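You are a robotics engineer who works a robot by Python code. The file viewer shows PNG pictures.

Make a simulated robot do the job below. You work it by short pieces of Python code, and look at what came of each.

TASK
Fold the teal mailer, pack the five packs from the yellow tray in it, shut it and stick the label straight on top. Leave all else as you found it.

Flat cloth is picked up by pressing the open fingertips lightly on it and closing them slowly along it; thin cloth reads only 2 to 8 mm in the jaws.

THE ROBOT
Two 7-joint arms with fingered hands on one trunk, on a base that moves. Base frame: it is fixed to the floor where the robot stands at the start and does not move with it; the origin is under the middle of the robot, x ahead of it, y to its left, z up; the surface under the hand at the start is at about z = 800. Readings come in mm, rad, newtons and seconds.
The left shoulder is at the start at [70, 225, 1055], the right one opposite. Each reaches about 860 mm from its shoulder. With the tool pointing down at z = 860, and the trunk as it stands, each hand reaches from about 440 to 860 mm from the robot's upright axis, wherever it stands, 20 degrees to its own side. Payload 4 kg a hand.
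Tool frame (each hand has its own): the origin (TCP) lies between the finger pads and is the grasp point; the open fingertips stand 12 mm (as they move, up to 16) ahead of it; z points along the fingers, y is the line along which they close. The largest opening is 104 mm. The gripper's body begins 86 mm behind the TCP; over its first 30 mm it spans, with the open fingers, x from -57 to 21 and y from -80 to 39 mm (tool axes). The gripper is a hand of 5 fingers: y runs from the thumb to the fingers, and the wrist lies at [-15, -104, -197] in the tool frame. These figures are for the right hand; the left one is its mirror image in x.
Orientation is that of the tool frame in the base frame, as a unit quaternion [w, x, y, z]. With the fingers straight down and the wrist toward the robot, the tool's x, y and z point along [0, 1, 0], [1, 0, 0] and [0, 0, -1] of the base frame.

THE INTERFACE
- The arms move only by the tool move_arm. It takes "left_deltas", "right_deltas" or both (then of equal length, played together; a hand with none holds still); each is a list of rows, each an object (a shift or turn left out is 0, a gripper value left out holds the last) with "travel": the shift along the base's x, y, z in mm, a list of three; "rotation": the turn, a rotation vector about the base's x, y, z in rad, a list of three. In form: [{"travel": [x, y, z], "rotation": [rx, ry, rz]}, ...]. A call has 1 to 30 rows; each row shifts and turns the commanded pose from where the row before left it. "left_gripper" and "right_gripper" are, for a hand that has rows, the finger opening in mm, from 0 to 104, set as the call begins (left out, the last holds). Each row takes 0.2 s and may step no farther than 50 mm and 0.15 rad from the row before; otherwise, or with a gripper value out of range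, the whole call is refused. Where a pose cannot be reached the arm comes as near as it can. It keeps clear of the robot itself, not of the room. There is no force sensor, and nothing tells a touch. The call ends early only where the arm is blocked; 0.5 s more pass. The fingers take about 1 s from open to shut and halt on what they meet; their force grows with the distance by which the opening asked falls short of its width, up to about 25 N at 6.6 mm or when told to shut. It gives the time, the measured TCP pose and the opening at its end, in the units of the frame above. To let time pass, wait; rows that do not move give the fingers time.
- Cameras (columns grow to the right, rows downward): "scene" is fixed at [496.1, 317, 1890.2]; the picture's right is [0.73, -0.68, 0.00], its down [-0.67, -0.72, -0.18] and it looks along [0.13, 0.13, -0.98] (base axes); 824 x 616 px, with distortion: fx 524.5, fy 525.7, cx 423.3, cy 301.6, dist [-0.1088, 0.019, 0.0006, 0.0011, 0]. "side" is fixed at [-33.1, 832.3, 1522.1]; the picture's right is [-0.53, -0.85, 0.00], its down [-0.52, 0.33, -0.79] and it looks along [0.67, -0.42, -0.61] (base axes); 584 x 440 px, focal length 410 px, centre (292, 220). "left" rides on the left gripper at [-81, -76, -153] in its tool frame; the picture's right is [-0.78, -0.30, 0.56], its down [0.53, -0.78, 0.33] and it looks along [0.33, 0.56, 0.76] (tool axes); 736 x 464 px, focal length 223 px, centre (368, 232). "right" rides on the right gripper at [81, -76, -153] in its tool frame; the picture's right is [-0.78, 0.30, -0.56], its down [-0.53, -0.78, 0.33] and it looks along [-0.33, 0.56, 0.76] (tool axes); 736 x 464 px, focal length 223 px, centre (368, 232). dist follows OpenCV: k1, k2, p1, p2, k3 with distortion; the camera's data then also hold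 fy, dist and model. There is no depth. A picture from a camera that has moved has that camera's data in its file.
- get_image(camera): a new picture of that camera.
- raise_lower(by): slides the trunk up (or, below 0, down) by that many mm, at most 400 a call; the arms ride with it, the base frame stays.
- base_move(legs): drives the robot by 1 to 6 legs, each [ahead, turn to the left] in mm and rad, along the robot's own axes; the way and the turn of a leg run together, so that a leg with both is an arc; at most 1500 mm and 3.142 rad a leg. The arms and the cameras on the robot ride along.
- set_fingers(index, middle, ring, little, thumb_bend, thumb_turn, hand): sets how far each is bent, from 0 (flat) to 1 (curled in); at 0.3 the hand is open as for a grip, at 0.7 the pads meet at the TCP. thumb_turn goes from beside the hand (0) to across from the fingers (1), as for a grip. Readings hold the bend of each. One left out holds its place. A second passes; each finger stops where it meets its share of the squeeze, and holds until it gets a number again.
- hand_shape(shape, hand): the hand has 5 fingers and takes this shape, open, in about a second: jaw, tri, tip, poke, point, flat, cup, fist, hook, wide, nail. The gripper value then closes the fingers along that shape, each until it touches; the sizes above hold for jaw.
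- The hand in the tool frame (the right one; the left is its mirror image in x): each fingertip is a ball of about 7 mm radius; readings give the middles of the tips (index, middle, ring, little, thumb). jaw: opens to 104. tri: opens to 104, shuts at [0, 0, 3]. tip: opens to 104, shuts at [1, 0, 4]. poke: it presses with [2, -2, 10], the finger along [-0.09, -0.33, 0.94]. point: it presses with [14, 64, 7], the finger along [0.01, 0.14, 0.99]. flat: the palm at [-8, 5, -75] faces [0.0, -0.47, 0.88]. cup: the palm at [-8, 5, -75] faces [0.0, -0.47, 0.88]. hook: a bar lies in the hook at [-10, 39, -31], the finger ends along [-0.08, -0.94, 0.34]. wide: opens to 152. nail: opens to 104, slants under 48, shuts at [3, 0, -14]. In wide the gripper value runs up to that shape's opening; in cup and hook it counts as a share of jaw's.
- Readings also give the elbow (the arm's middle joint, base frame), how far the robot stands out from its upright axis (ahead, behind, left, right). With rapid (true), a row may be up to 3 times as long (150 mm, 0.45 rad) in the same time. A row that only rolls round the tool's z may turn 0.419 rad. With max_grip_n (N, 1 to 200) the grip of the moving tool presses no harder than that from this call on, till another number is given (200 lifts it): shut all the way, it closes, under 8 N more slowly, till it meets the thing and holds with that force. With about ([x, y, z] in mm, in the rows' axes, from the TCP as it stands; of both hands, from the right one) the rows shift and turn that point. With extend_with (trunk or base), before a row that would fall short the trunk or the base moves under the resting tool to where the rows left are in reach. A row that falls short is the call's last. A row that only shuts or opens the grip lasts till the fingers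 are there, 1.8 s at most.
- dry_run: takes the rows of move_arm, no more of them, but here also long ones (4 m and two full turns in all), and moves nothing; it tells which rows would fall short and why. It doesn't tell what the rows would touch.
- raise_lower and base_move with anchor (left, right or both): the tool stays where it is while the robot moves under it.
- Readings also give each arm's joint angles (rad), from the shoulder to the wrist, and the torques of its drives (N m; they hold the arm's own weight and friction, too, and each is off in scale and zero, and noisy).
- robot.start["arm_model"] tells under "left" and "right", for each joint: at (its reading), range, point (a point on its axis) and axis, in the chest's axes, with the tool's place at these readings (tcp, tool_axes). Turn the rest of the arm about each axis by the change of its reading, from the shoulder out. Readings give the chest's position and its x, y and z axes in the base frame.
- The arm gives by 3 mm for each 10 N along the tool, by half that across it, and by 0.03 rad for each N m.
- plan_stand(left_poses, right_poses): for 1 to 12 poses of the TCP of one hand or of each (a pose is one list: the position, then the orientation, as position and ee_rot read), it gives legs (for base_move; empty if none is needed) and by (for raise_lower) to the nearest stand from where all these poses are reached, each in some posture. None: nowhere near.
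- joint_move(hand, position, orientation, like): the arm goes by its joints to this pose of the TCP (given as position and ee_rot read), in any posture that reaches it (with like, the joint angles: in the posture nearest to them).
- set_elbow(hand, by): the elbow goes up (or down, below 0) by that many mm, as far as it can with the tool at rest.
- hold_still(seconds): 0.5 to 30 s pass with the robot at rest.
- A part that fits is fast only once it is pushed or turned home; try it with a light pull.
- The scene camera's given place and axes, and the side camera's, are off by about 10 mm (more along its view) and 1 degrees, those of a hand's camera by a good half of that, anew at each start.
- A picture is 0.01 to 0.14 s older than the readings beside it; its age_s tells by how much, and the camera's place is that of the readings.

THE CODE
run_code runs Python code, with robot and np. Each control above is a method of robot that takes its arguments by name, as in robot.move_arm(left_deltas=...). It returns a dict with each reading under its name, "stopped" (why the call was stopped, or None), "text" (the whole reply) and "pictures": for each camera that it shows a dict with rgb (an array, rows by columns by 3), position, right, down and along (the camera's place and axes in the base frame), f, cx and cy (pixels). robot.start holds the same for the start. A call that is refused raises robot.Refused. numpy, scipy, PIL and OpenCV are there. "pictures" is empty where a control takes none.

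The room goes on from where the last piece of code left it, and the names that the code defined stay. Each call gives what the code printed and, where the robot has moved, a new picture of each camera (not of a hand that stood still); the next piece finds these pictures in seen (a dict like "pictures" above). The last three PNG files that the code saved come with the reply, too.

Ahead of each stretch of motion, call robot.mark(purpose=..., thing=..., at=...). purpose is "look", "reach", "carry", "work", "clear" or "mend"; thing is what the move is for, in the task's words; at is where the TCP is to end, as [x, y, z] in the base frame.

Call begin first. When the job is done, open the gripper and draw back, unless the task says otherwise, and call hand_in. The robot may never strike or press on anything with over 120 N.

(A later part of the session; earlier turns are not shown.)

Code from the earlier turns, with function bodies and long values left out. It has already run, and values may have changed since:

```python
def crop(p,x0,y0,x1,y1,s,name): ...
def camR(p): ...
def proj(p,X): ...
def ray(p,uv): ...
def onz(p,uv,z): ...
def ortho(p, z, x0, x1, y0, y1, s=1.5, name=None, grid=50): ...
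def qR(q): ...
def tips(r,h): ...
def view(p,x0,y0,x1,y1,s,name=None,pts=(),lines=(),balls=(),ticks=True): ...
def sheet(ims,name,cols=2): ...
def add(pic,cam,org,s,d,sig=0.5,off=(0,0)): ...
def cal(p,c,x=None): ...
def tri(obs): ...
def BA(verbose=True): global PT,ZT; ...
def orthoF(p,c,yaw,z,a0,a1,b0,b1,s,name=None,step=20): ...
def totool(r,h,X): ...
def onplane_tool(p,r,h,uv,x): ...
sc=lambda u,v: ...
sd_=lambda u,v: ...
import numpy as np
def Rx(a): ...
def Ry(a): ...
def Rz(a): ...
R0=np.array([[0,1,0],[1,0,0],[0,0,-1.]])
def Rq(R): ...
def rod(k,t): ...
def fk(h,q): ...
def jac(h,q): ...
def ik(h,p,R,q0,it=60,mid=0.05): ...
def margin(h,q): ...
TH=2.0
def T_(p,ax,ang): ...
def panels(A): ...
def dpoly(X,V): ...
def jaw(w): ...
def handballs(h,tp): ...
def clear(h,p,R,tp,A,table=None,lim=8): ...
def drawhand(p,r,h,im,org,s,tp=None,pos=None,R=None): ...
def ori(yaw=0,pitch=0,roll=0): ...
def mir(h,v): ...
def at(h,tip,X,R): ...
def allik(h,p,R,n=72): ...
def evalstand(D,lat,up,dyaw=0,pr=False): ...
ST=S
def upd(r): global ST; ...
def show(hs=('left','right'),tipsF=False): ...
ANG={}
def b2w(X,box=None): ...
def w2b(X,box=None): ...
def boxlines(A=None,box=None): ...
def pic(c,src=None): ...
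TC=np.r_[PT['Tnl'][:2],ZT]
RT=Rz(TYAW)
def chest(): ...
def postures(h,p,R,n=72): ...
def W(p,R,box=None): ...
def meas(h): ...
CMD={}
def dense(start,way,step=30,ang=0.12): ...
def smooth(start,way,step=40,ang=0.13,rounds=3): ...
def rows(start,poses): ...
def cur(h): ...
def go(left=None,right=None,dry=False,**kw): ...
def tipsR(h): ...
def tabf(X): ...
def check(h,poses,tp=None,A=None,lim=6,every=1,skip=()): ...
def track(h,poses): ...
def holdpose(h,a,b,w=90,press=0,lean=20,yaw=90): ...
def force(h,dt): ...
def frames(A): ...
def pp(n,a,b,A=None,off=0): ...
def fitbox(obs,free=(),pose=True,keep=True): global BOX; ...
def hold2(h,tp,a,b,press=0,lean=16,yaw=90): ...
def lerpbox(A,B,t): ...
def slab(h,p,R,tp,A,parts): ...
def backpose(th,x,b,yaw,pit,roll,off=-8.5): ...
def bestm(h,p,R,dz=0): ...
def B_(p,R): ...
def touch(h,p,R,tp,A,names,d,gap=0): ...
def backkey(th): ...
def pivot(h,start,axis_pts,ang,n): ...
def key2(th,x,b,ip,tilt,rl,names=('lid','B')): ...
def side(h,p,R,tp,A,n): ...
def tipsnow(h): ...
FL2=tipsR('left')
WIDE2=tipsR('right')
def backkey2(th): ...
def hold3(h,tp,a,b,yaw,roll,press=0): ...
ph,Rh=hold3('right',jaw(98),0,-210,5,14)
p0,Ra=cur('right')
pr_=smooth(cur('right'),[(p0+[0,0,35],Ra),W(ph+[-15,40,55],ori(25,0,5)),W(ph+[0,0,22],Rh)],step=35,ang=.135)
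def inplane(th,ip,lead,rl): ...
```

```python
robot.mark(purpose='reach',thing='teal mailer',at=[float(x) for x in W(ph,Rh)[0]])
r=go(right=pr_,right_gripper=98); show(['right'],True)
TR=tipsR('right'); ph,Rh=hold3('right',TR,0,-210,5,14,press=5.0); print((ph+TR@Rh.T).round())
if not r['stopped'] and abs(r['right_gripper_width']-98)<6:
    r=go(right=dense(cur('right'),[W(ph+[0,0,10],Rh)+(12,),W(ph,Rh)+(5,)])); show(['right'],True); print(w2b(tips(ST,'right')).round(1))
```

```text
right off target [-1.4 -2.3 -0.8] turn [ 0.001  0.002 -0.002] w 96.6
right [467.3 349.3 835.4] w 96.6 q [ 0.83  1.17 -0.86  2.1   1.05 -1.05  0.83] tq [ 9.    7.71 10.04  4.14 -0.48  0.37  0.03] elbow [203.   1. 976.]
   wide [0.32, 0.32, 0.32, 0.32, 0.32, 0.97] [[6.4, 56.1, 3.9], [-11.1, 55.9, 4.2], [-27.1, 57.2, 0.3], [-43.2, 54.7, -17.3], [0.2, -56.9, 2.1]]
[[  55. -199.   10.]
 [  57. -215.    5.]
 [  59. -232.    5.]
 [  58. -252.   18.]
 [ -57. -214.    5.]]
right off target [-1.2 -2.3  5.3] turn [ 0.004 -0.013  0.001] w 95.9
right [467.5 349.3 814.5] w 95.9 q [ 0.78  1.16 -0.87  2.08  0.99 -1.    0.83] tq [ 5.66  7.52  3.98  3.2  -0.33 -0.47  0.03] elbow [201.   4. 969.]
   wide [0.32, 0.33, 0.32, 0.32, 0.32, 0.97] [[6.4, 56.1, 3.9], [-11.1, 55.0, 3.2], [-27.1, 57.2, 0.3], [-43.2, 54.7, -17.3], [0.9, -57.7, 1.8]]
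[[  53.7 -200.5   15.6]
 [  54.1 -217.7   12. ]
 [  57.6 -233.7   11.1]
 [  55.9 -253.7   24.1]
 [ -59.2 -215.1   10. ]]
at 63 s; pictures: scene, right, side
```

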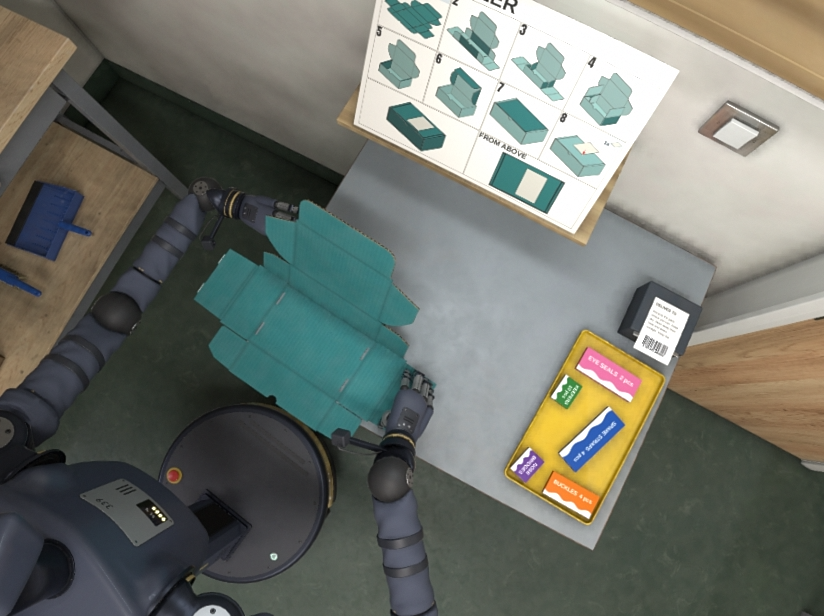

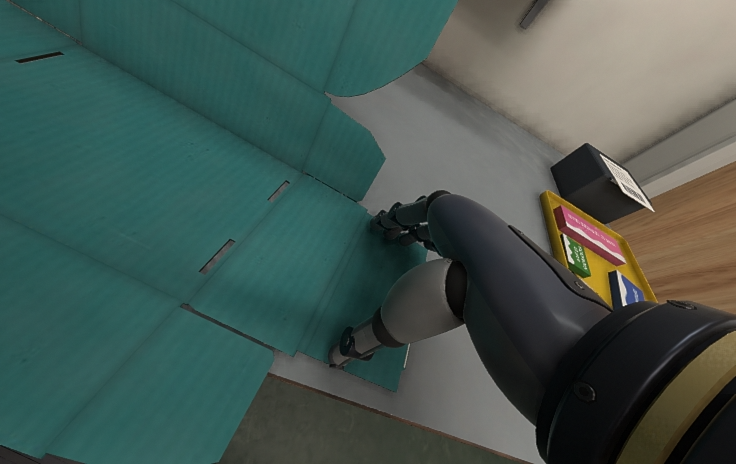

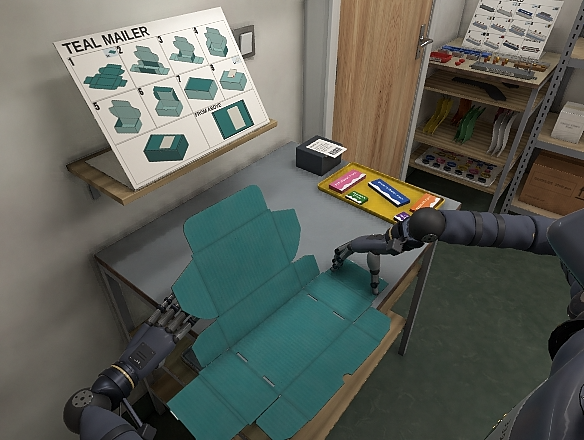

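```python
CMD['right']=(CMD['right'][0]+[-1.2,-2.0,-0.5],CMD['right'][1])
arc=smooth(cur('left'),[W(*backkey2(t)) for t in(52,62,72,82,92,102,112,122,132,140)],step=22,ang=.13,rounds=1); print(len(arc))
robot.mark(purpose='work',thing='teal mailer',at=[float(x) for x in W(*backkey2(173))[0]])
r=go(left=arc); print(w2b(tips(ST,'left')).round(1))
```

```text
10
left off target [ 1.1  1.1 -0.3] turn [-0.005 -0.005  0.004] w 129.5
[[ 29.2  82.5  51.1]
 [ 23.   64.4  63.2]
 [ 31.3  62.8  88.2]
 [ 39.9  76.  117.5]
 [140.4 169.2  84.8]]
at 66 s; pictures: scene, left, side
```

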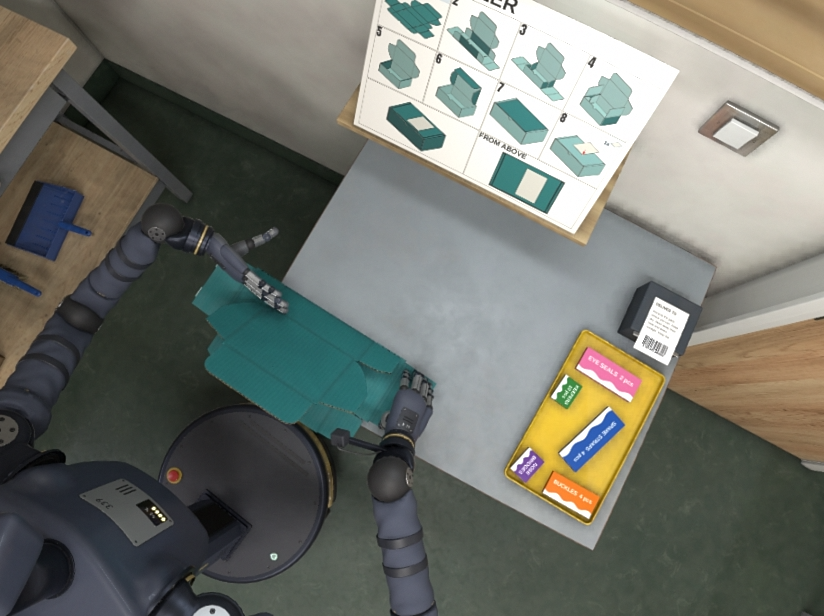

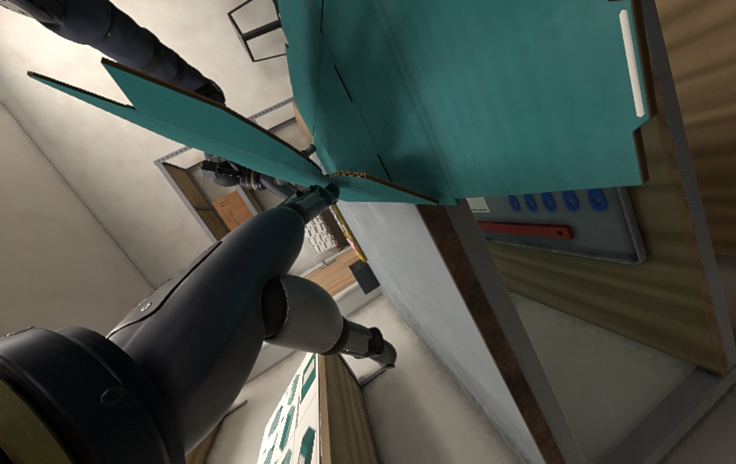

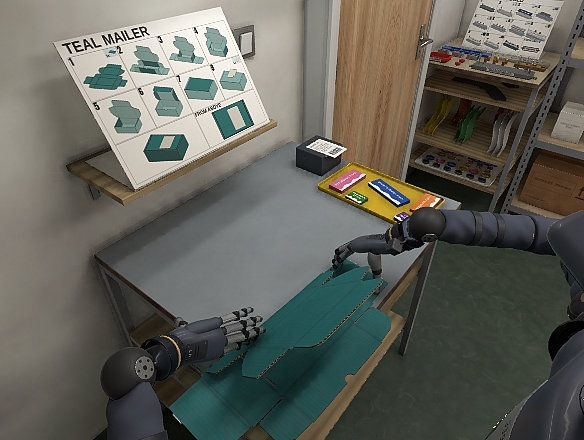

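```python
ANG.update(B=138,lid=4,dL=7)
view(pic('scene'),150,220,450,480,4,'a.png',lines=boxlines())
view(pic('left'),0,0,736,400,2,'c.png',lines=boxlines(),balls=tips(ST,'left'))
```

```text
at 66 s; pictures: a.png, c.png
```

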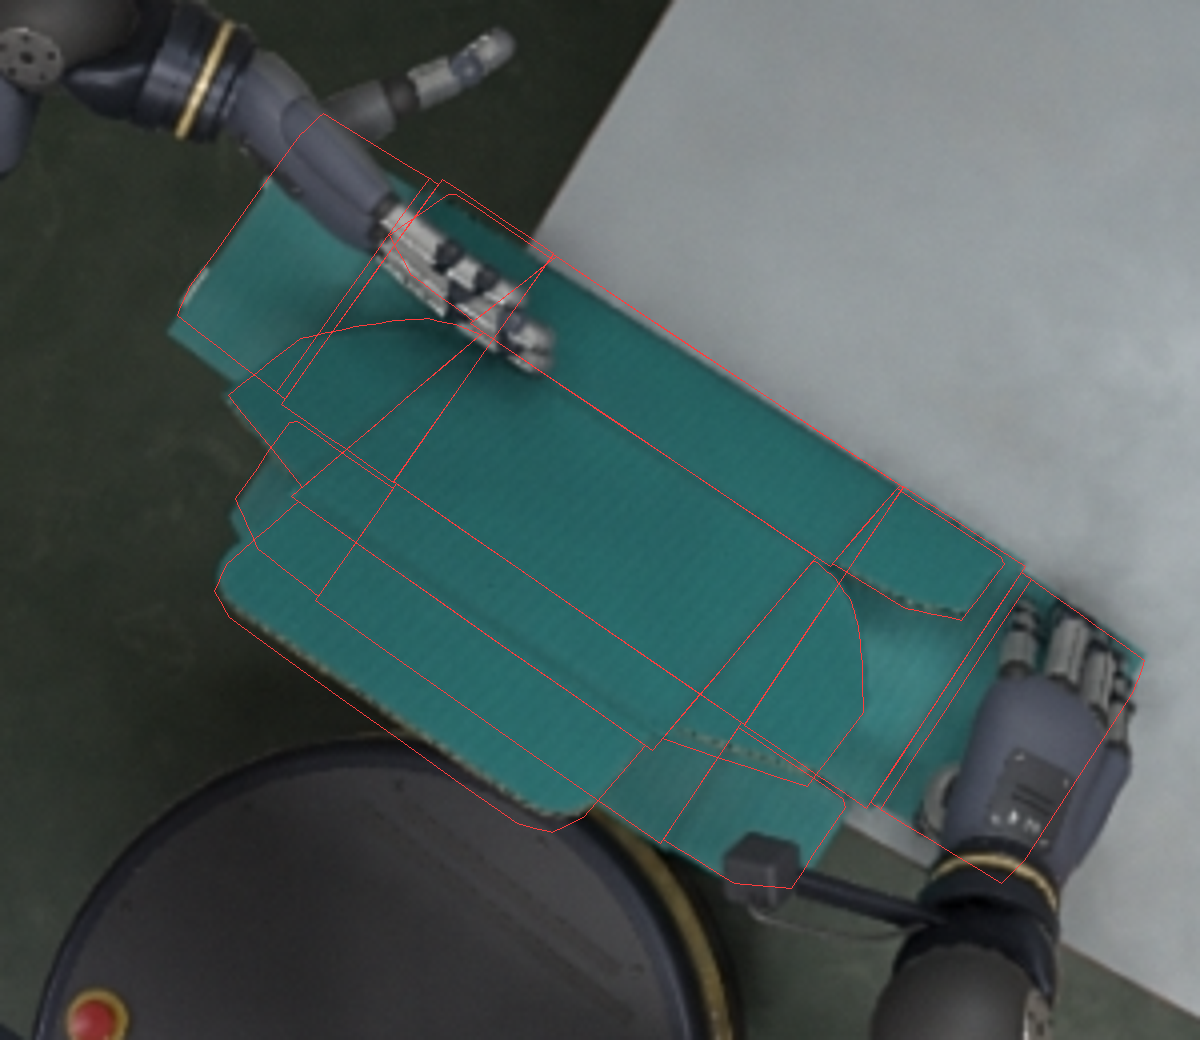

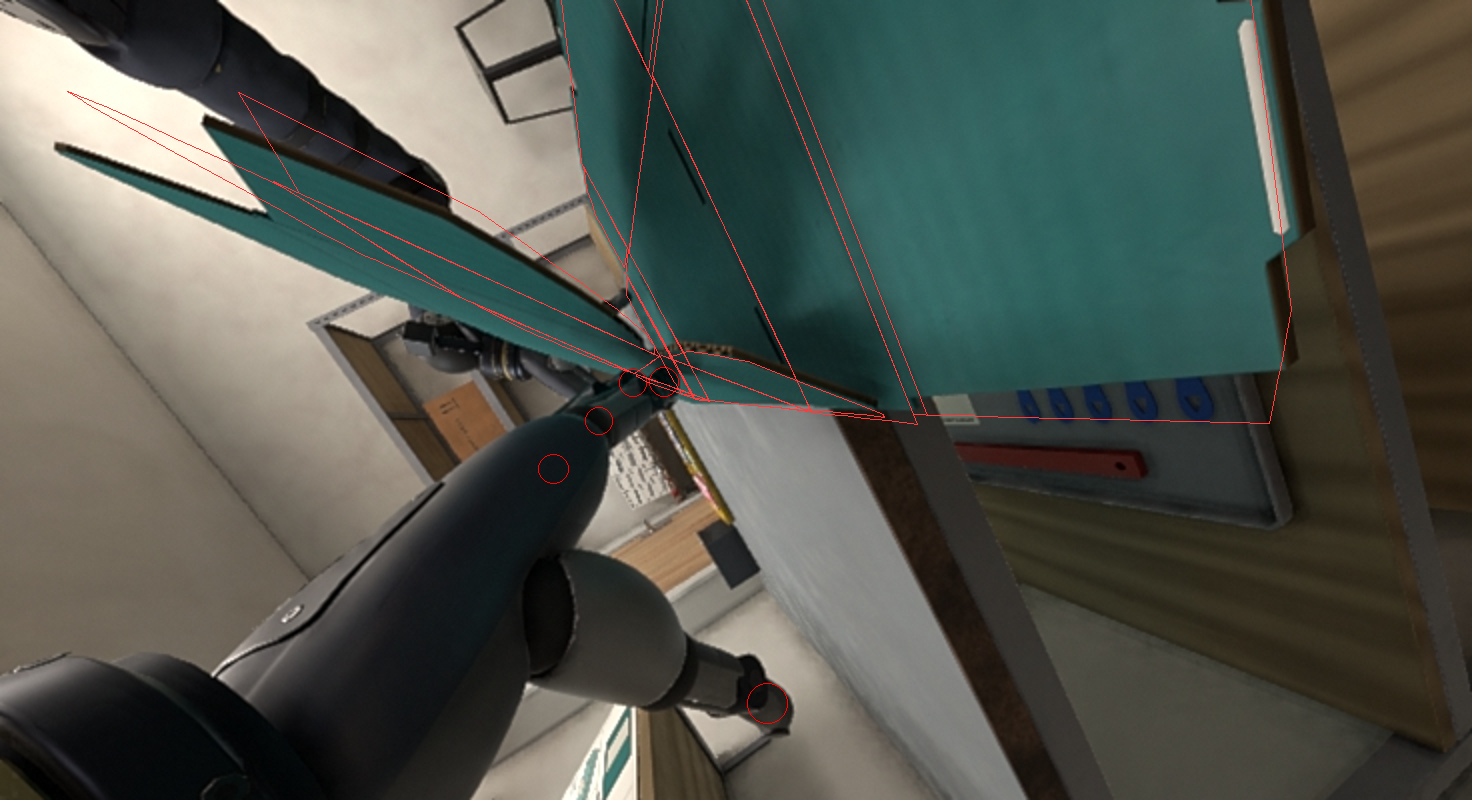

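```python
fitbox([(pic('scene'),(150,220),4,[('iL',-66,264,167,331),('iR',66,-264,1145,658),('eFL',-126,177.5,228,517),('B',72,110,546,266),('B',72,-110,899,490),('eBR',126,-177.5,961,618),('dR',255,-166.5,815,773),('dL',255,166.5,223,398)])],free=('B',))
arc=smooth(cur('left'),[W(*backkey2(t)) for t in(145,152,159,165,170,174)],step=9,ang=.08,rounds=1); arc+=[arc[-1]]*2; print(len(arc))
r=go(left=arc); print(w2b(tips(ST,'left')).round(1)); show(['left'],True)
```

```text
fit [411.  553.4 799.8] 15.86 table p,q [ 95.9 120.7] {'B': 134.3} res [0.6 0.3 0.7 0.2 1.1 0.4 0.9 0.5]
8
left off target [0.4 3.2 9.5] turn [-0.04   0.012 -0.001] w 123.9
[[ 13.   78.8  36.9]
 [  3.9  59.9  45.2]
 [ -4.8  59.5  63. ]
 [ -3.4  68.2  95. ]
 [116.3 142.7 106. ]]
left [457.8 689.8 879.6] w 123.9 q [ 0.62  0.58 -0.42  1.83  1.45 -1.25 -2.47] tq [ 1.58  3.19 -5.28  2.14 -0.39 -3.61 -0.5 ] elbow [ 78. 918. 847.]
   fingers [0.06, 0.03, 0.0, 0.0, 0.32, 1.0] [[-1.6, 89.1, -16.5], [17.1, 101.4, -13.7], [33.4, 98.1, -24.5], [54.7, 75.8, -36.9], [2.4, -49.1, 3.9]]
at 68 s; pictures: scene, left, side
```

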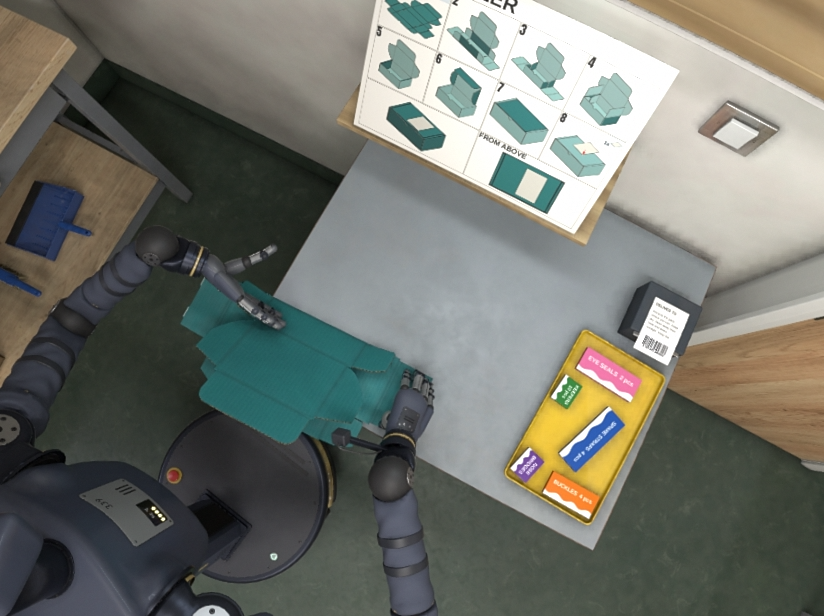

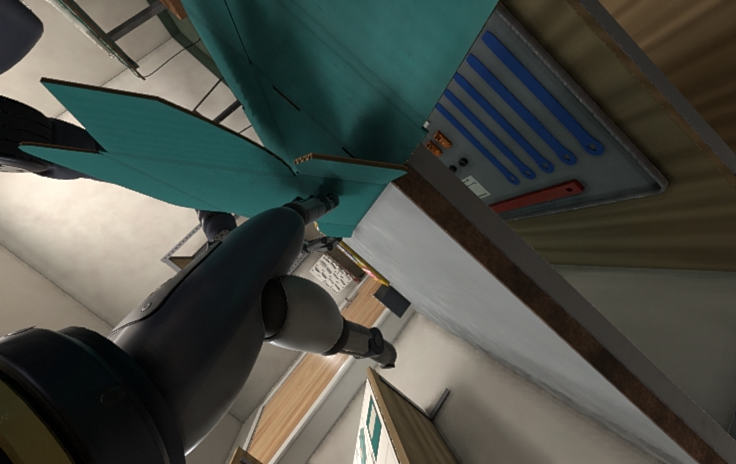

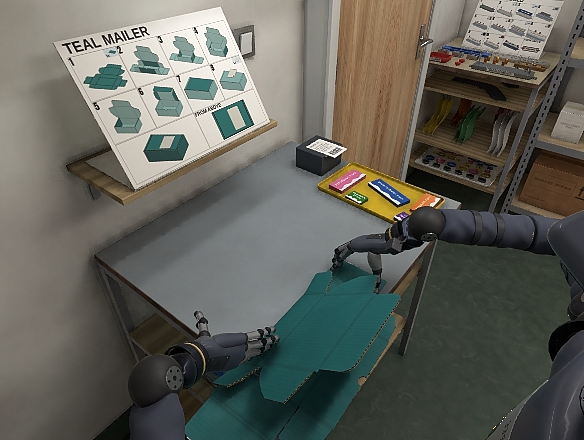

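```python
view(pic('scene'),150,240,450,480,4.5,'a.png')
view(pic('left'),0,40,480,260,3,'c.png',balls=tips(ST,'left'))
seen['right']=robot.get_image(camera='right')['pictures']['right']
view(pic('right'),0,0,460,464,3,'b.png')
```

```text
at 70 s; pictures: a.png, c.png, b.png
```

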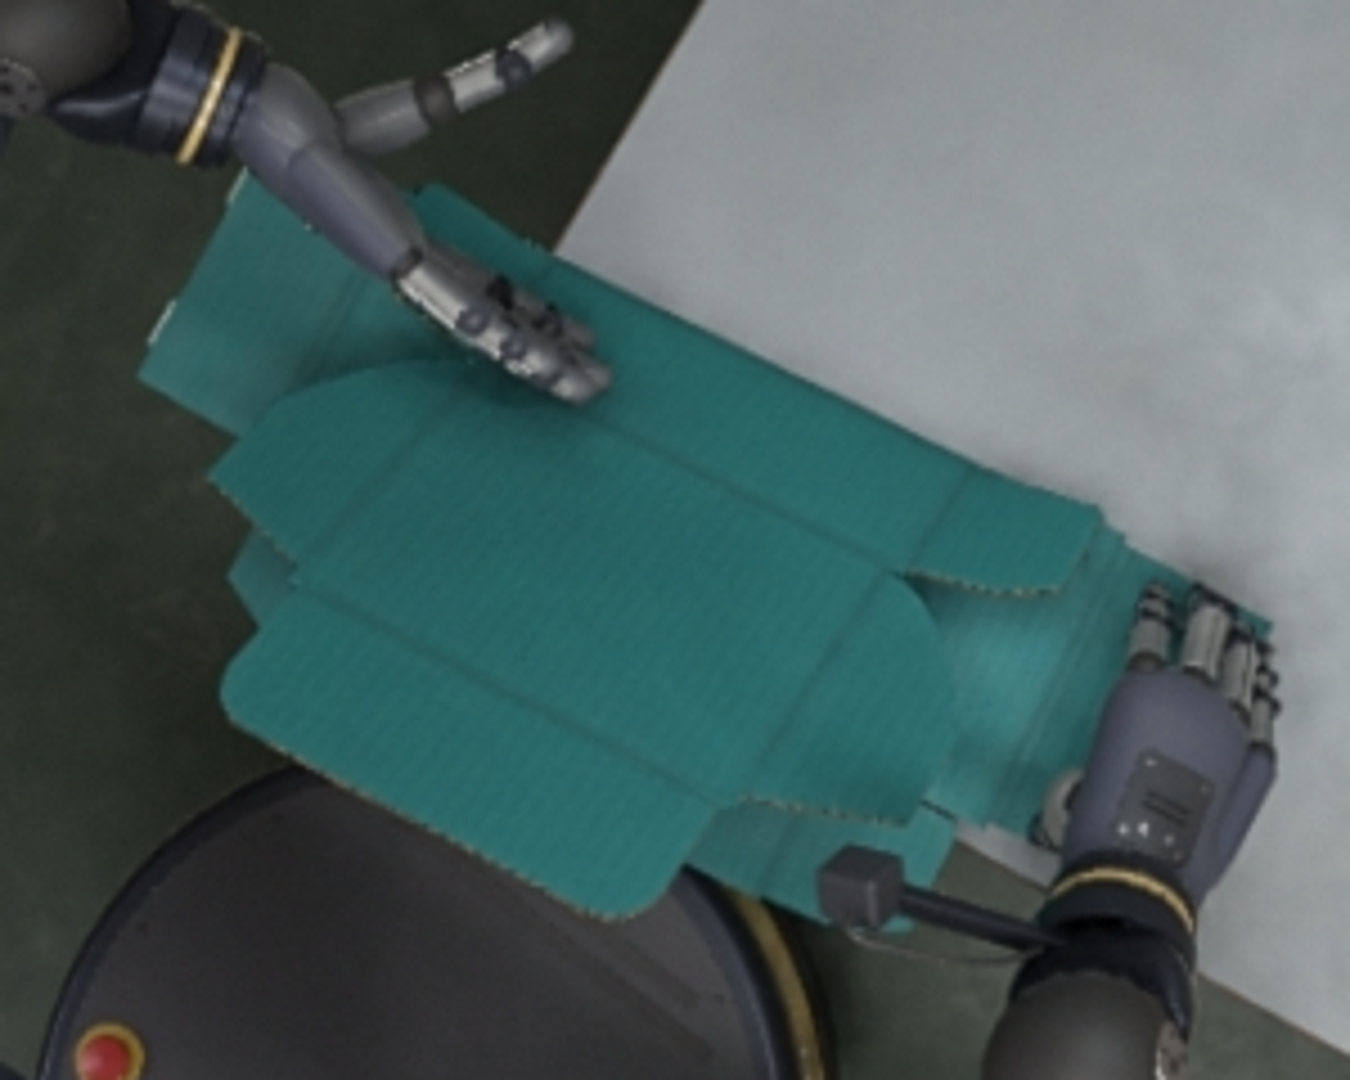

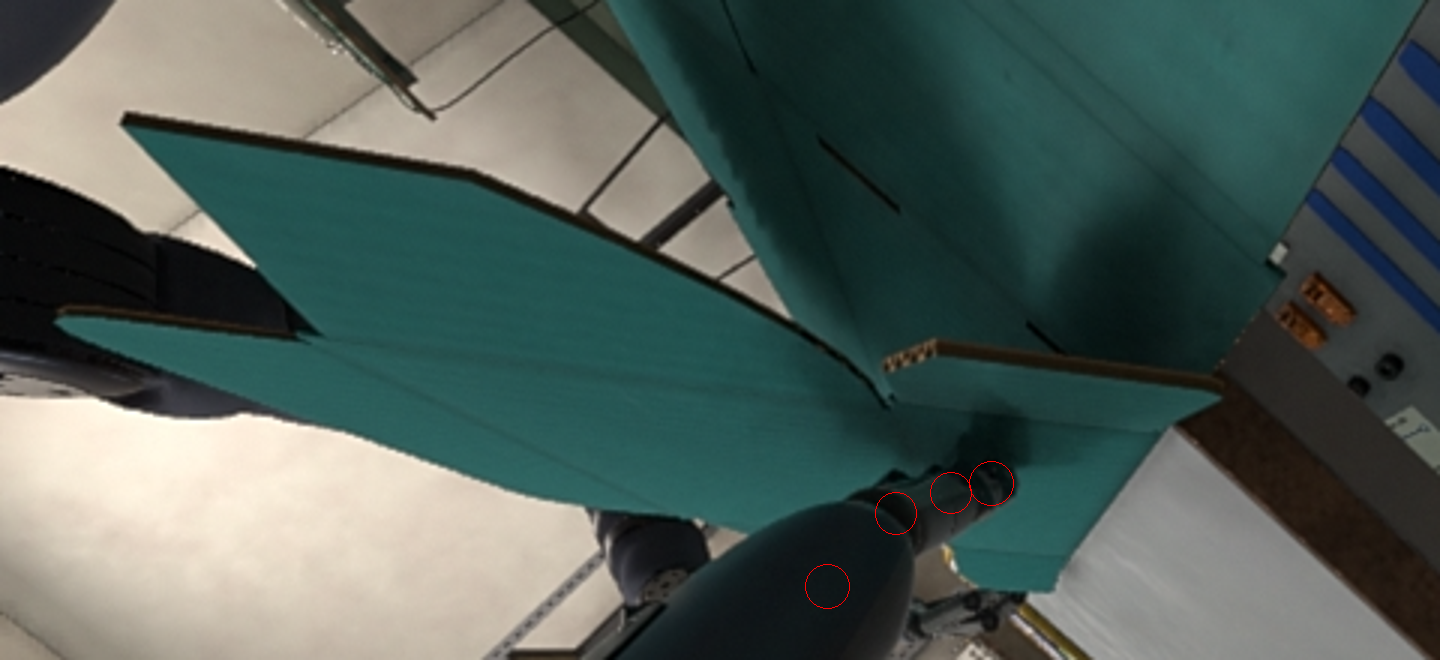

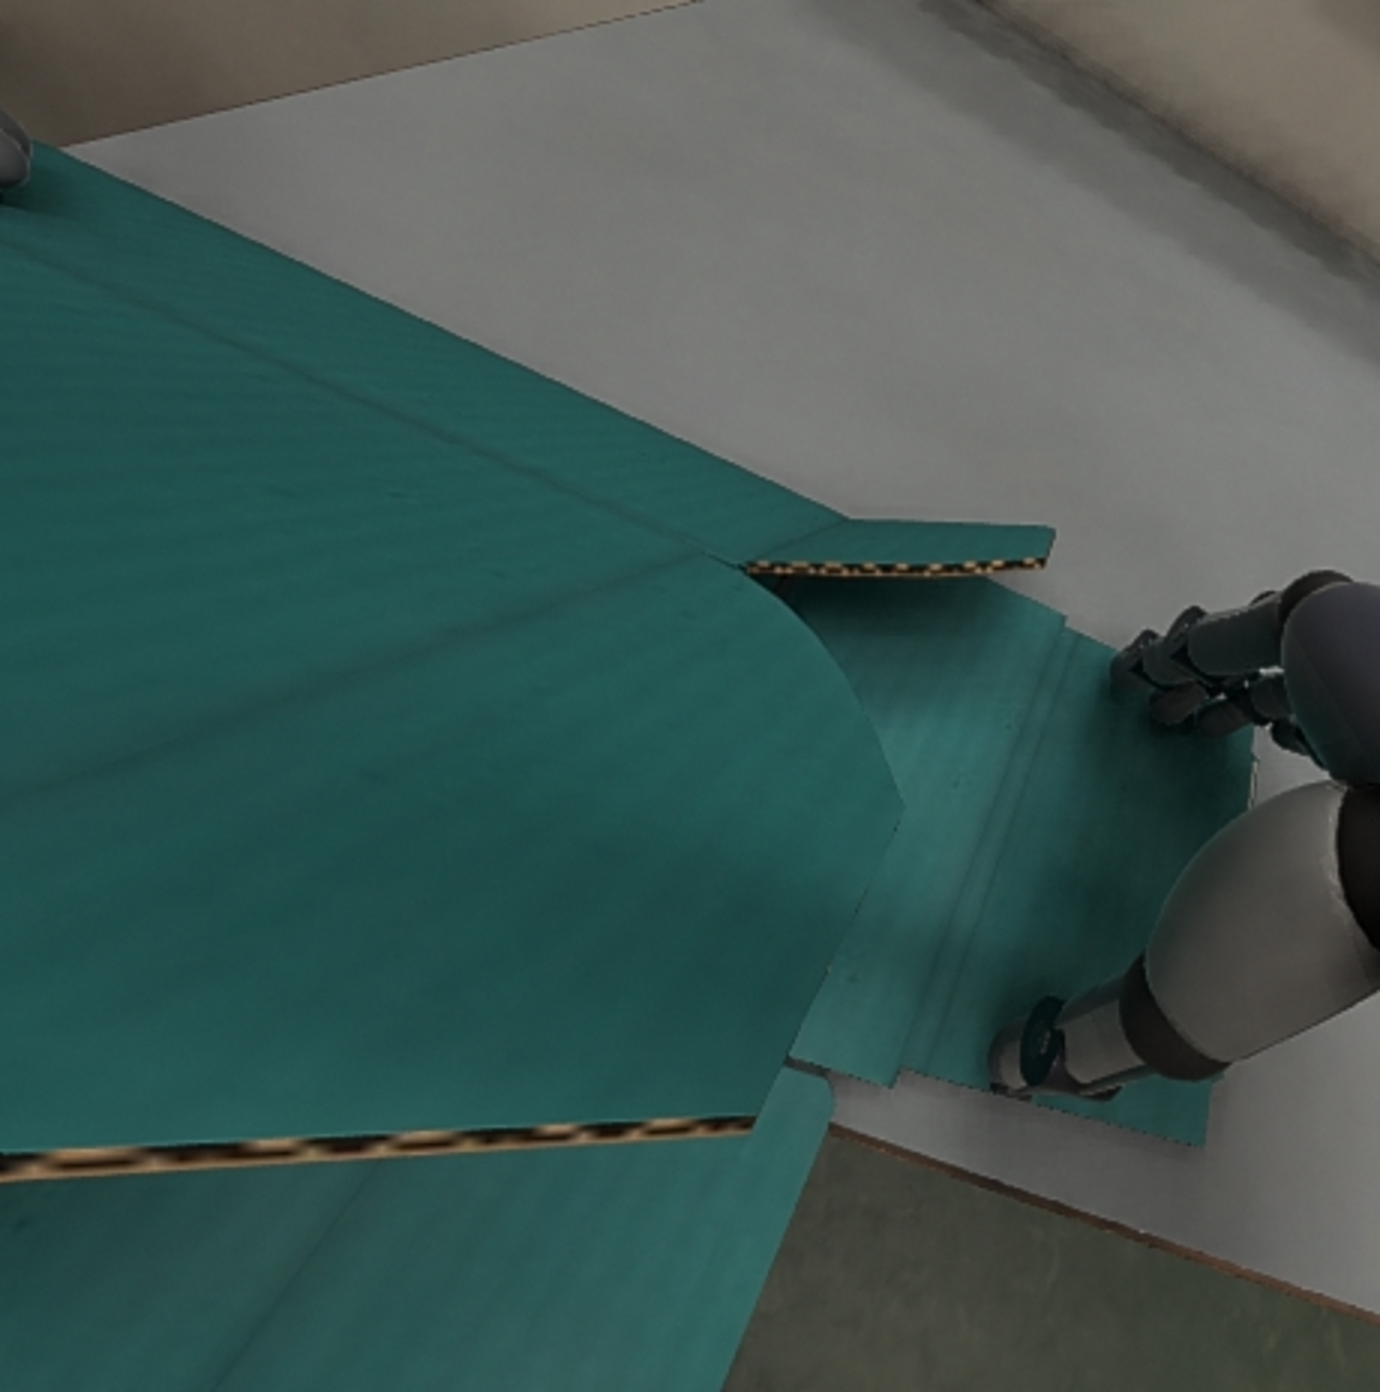

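```python
fitbox([(pic('scene'),(150,240),4.5,[('iL',-66,264,137,375),('iR',66,-264,1272,622),('eFL',-126,177.5,227,575),('B',72,110,556,254),('B',72,-110,975,466),('dR',255,-166.5,905,823),('dL',255,166.5,208,476),('lid',284.5,102,291,581),('lid',144.5,-102,893,572)]),
 (pic('left'),(0,40),3,[('dL',255,166.5,122,120),('eBL',126,177.5,935,347),('B',72,110,1172,428)])],free=('B','lid','eBL'))
print(w2b(tips(ST,'left')).round(1))
p0,Ra=cur('left'); pm,Rm=meas('left')
arc=smooth(cur('left'),[W(*backkey2(t)) for t in(140,130,120,110,100,90,80,70,60,52)],step=20,ang=.12,rounds=1); print(len(arc)); track('left',arc)
robot.mark(purpose='clear',thing='teal mailer',at=[float(x) for x in arc[-1][0]])
r=go(left=arc); print(w2b(tips(ST,'left')).round(1)); show(['left'],True)
```

```text
fit [390.5 550.8 799.8] 21.97 table p,q [ 75.7 116.2] {'B': 148.1, 'lid': -7.2, 'eBL': -16.9} res [0.6 0.3 0.9 0.8 0.7 1.  0.7 1.4 1.3 0.4 0.3 3.7]
[[ 41.3  71.7  36.9]
 [ 30.3  53.9  45.2]
 [ 21.6  54.4  63. ]
 [ 23.9  62.9  95. ]
 [150.8 124.2 106. ]]
13
left end q [ 0.61  0.44 -0.23  1.24  1.84 -1.22 -1.92] least margin 0.59 elbow [ 88. 883. 828.]
left off target [ 0.4 -1.6 -1.3] turn [-0.003 -0.002 -0.002] w 132.0
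[[134.5  94.4  65.1]
 [146.8  84.2  84.4]
 [168.7  94.4  93.9]
 [188.1 120.3 101.3]
 [208.6 185.3 -22.7]]
left [508.  760.7 805.3] w 132.0 q [ 0.6   0.41 -0.18  1.24  1.8  -1.26 -1.92] tq [15.85  3.91  4.    5.83  1.    0.19  0.  ] elbow [ 92. 876. 822.]
   fingers [0.0, 0.0, 0.0, 0.0, 0.32, 1.0] [[-11.1, 94.2, -23.1], [9.6, 108.2, -22.3], [33.4, 98.1, -24.5], [54.7, 75.8, -36.9], [2.4, -49.1, 3.9]]
at 74 s; pictures: scene, left, side
```

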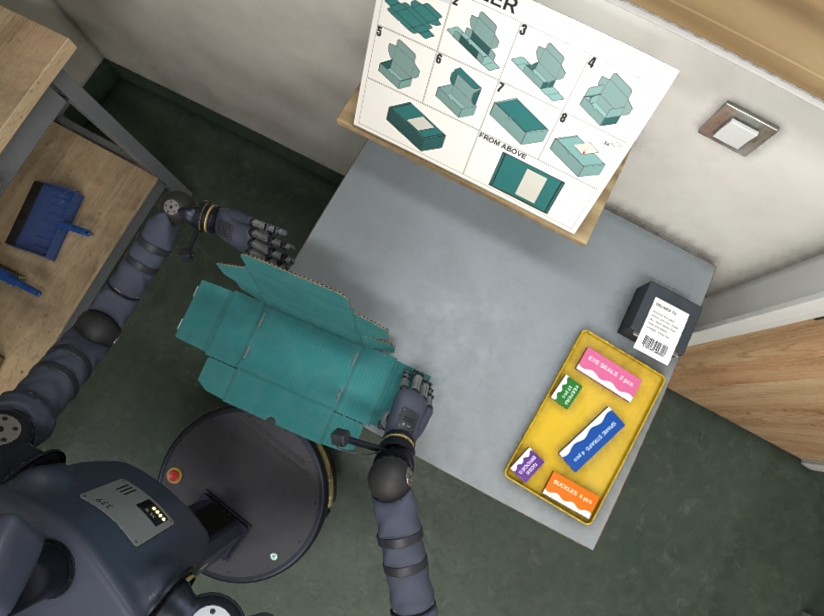

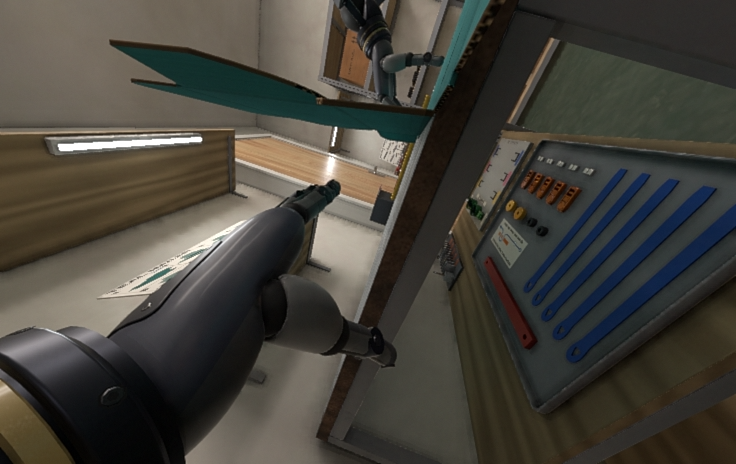

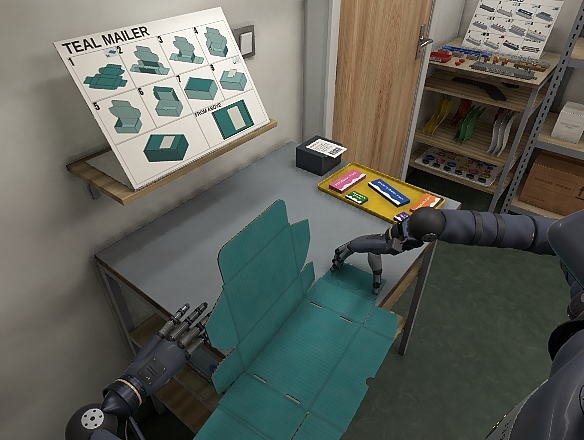

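```python
ANG.update(B=70,lid=0,dL=7,eBL=-8,eBR=-8)
view(pic('scene'),165,200,450,460,5,'a.png',lines=boxlines())
view(pic('side'),160,170,400,440,4.5,'b.png',lines=boxlines())
view(pic('left'),110,60,500,260,3.5,'c.png',lines=boxlines(),balls=tips(ST,'left'))
```

```text
at 74 s; pictures: a.png, b.png, c.png
```

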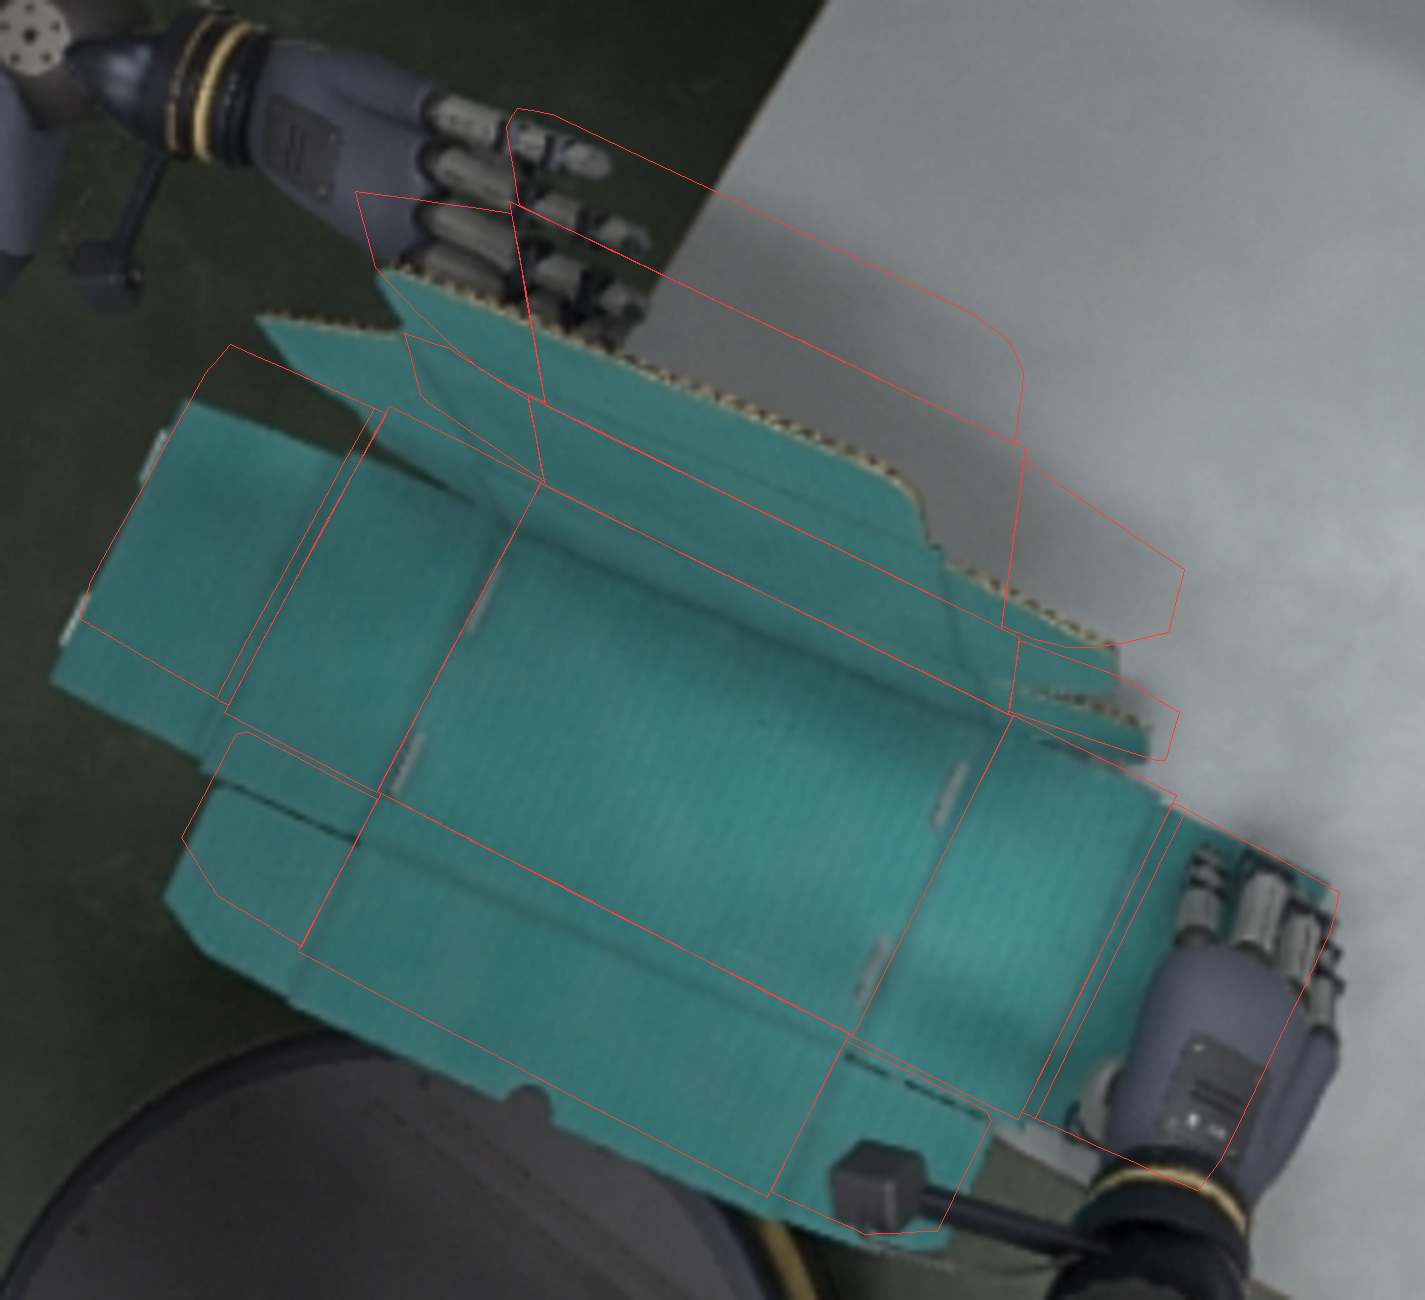

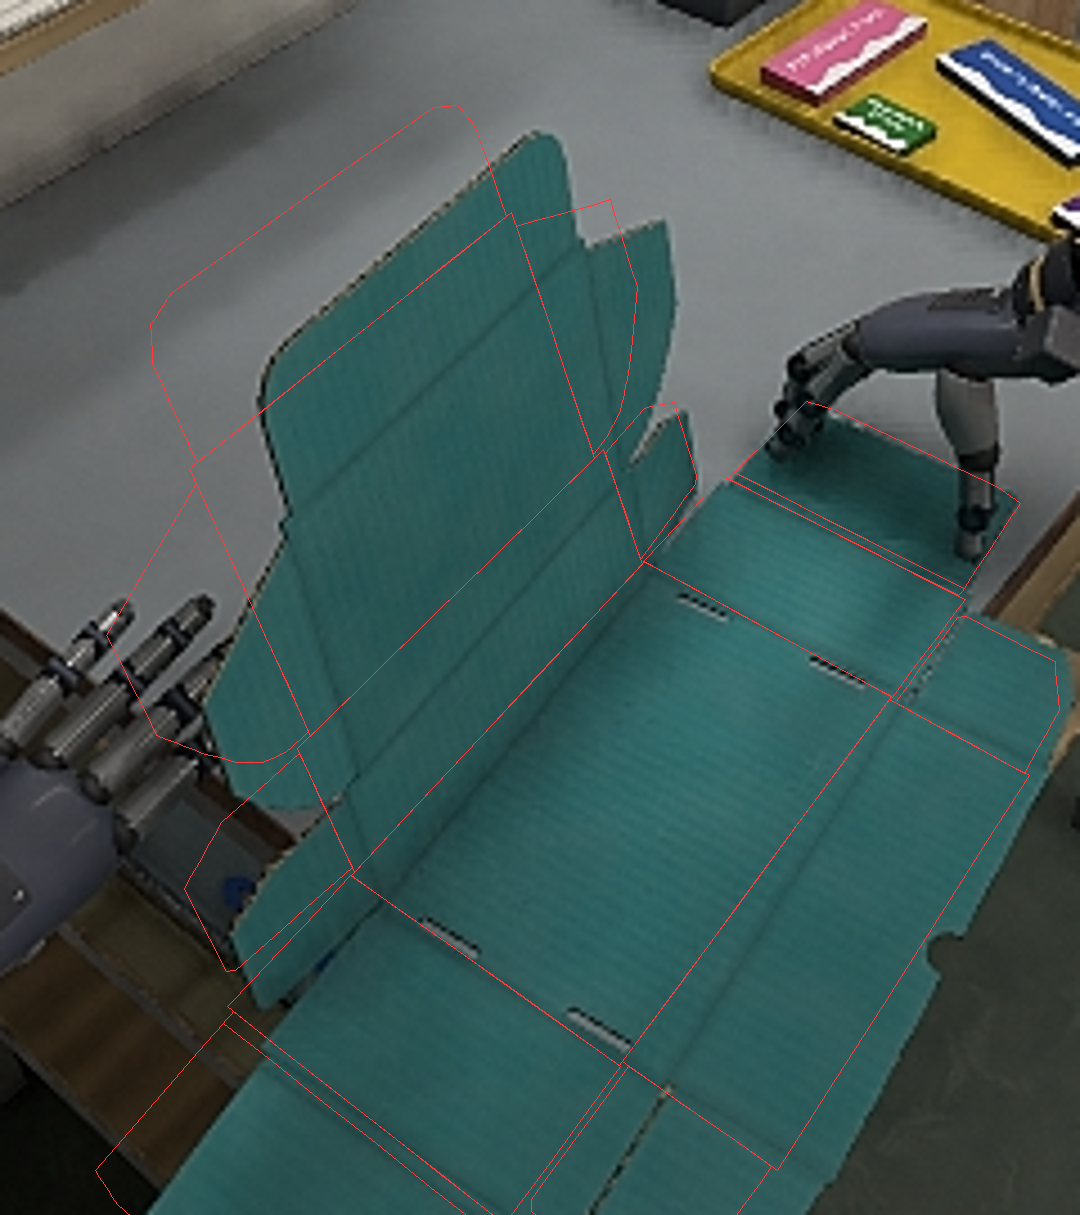

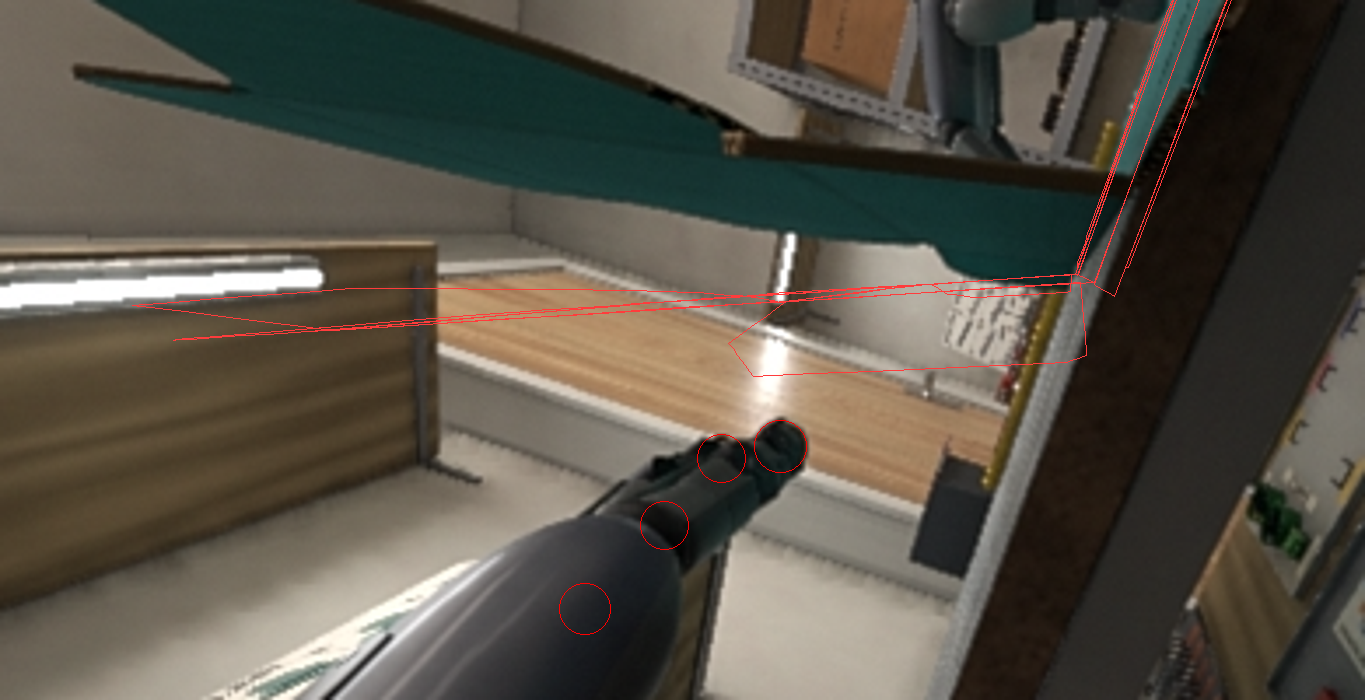

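```python
ANG.update(B=82)
fitbox([(pic('scene'),(165,200),5,[('iL',-66,264,48,682),('iL',66,264,185,399),('eFL',-126,177.5,162,899),('floor',38,106.7,483,602),('floor',-38,106.7,408,765),('floor',38,-106.7,950,795),('floor',-38,-106.7,872,970),('dR',255,-166.5,1120,650),('dL',255,166.5,257,318),('lid',284.5,-102,942,550),('eBR',126,-177.5,1151,728),('F',-144.5,110,287,1001)]),
 (pic('side'),(160,170),4.5,[('floor',38,106.7,450,938),('floor',-38,106.7,600,1029),('floor',38,-106.7,703,607),('floor',-38,-106.7,838,671),('dR',255,-166.5,665,221),('lid',284.5,-102,586,238),('lid',284.5,102,283,521),('dL',255,166.5,205,715),('eBL',126,177.5,232,940),('eBR',126,-177.5,683,411)])],free=('B','lid','eBL','eBR','dL'))
print('left edge',[w2b(TC+RT@[t,0,0]).round()[:2] for t in(0,60,130,240)])
print('front edge',[w2b(TC+RT@[0,-t,0]).round()[:2] for t in(0,110,220,300,380)])
print(w2b(tips(ST,'right')).round(1)); print(w2b(np.array(ST['chest position'])).round())
```

```text
fit [377.7 546.7 799.8] 25.32 table p,q [ 62.3 115.7] {'B': 79.4, 'lid': 1.8, 'eBL': -6.3, 'eBR': -8.9, 'dL': 9.1} res [1.  0.9 1.4 0.7 0.4 0.5 0.5 0.4 0.5 0.7 0.1 1.  0.2 0.7 0.5 1.1 0.4 1.1
 1.2 1.4 0.  0.4]
left edge [array([-51., 121.]), array([  9., 115.]), array([ 79., 109.]), array([188.,  98.])]
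front edge [array([-51., 121.]), array([-61.,  12.]), array([-72., -98.]), array([ -80., -177.]), array([ -88., -257.])]
[[  54.3 -213.6   15.7]
 [  53.2 -230.1   11.5]
 [  52.1 -246.9   11.2]
 [  46.9 -266.3   24.2]
 [ -58.1 -207.7    9.6]]
[-451.  134.  264.]
at 74 s; pictures: none, as the robot has not moved
```

```python
TR=jaw(88)
for a in(14,20,26):
  for lean_ in(5,12,18):
    p,R=hold2('right',TR,a,-43,lean=lean_); o=[]
    for A in(dict(B=80,F=138),dict(B=95,F=90),dict(B=90,F=90,oL=90,sL=45,iL=45)):
        o.append([x for x in clear('right',p,R,TR,A,None,40) if x[2] not in('floor','oR')][0])
    print(a,lean_,o,round(bestm('right',*W(p,R)),2))
FL2=tipsR('left')
def earkey(h,name,e,r,hh,R,tp,fi=0,A0=None):
    """finger fi on the ear's outer face, r from its crease, hh above the wall's crease"""
    A={**(A0 or ANG),name:e}; sa=1 if name[1]=='B' else -1; sb=1 if name[2]=='L' else -1
    p=pp(name,sa*(72+hh),sb*(110+r),A,-8)-R@mir(h,tp[fi]); return touch(h,p,R,tp,A,(name,),frames(A)[name][:3,2]),R,A
def chop(yaw,inc,roll): return Rz(yaw)@Ry(inc)@Rx(roll)@Ry(-40)@R0
for e,yaw in[(-8,-100),(20,-96),(50,-90),(80,-82),(110,-72),(135,-60)]:
    for roll in(50,75):
        p,R,A=earkey('left','eBL',e,50,22,chop(yaw,28,roll),FL2); print(e,roll,(p+R@mir('left',FL2[0])).round(),clear('left',p,R,FL2,A,tabf,12),round(bestm('left',*W(p,R)),2))
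```

```text
14 5 [(11.7, 'f3', 'B'), (-7.4, 'f3', 'lid'), (0.2, 'f3', 'lid')] 0.92
14 12 [(7.4, 'f0', 'F'), (2.1, 'f3', 'lid'), (9.7, 'f3', 'B')] 0.81
14 18 [(2.1, 'f0', 'F'), (9.4, 'f3', 'B'), (13.2, 'f3', 'B')] 0.73
20 5 [(5.8, 'f3', 'B'), (-12.9, 'palm', 'lid'), (-5.8, 'f3', 'lid')] 0.94
20 12 [(10.2, 'f3', 'B'), (-3.9, 'f3', 'lid'), (3.7, 'f3', 'B')] 0.84
20 18 [(7.8, 'f0', 'F'), (3.4, 'f3', 'B'), (7.2, 'f3', 'B')] 0.76
26 5 [(-0.1, 'f3', 'B'), (-17.2, 'palm', 'lid'), (-11.2, 'f3', 'lid')] 0.94
26 12 [(4.3, 'f3', 'B'), (-9.9, 'f3', 'lid'), (-2.3, 'f3', 'B')] 0.86
26 18 [(8.5, 'f3', 'B'), (-2.6, 'f3', 'B'), (1.2, 'f3', 'B')] 0.78
-8 50 [100. 157.  18.] [(0.0, 'f0', 'eBL')] 1.07
-8 75 [100. 157.  18.] [(0.0, 'f0', 'eBL'), (3.4, 'f1', 'eBL'), (5.6, 'f2', 'eBL')] 1.04
20 50 [ 71. 161.  24.] [(0.0, 'f1', 'eBL'), (4.7, 'f0', 'eBL')] 0.89
20 75 [ 79. 164.  22.] [(-0.0, 'f1', 'eBL'), (4.5, 'f2', 'eBL'), (11.9, 'f3', 'dL')] 0.88
50 50 [ 51. 158.  27.] [(0.0, 'f1', 'eBL'), (10.6, 'f2', 'eBL')] 0.71
50 75 [ 55. 163.  26.] [(0.0, 'f1', 'eBL'), (2.4, 'f2', 'eBL'), (7.1, 'f3', 'dL')] 0.68
80 50 [ 32. 144.  31.] [(0.0, 'f1', 'eBL'), (5.6, 'f3', 'dL'), (6.2, 'f2', 'eBL')] 0.51
80 75 [ 33. 147.  31.] [(0.0, 'f1', 'eBL'), (0.5, 'f2', 'eBL')] 0.47
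110 50 [ 21. 118.  33.] [(0.0, 'f1', 'eBL'), (1.5, 'f2', 'eBL')] 0.33
110 75 [ 20. 119.  33.] [(-0.0, 'f2', 'eBL'), (1.0, 'f1', 'eBL')] 0.29
135 50 [21. 95. 33.] [(0.0, 'f2', 'eBL'), (1.5, 'f1', 'eBL')] 0.2
135 75 [23. 93. 33.] [(0.0, 'f2', 'eBL'), (1.7, 'f1', 'eBL')] 0.18
at 74 s; pictures: none, as the robot has not moved
```

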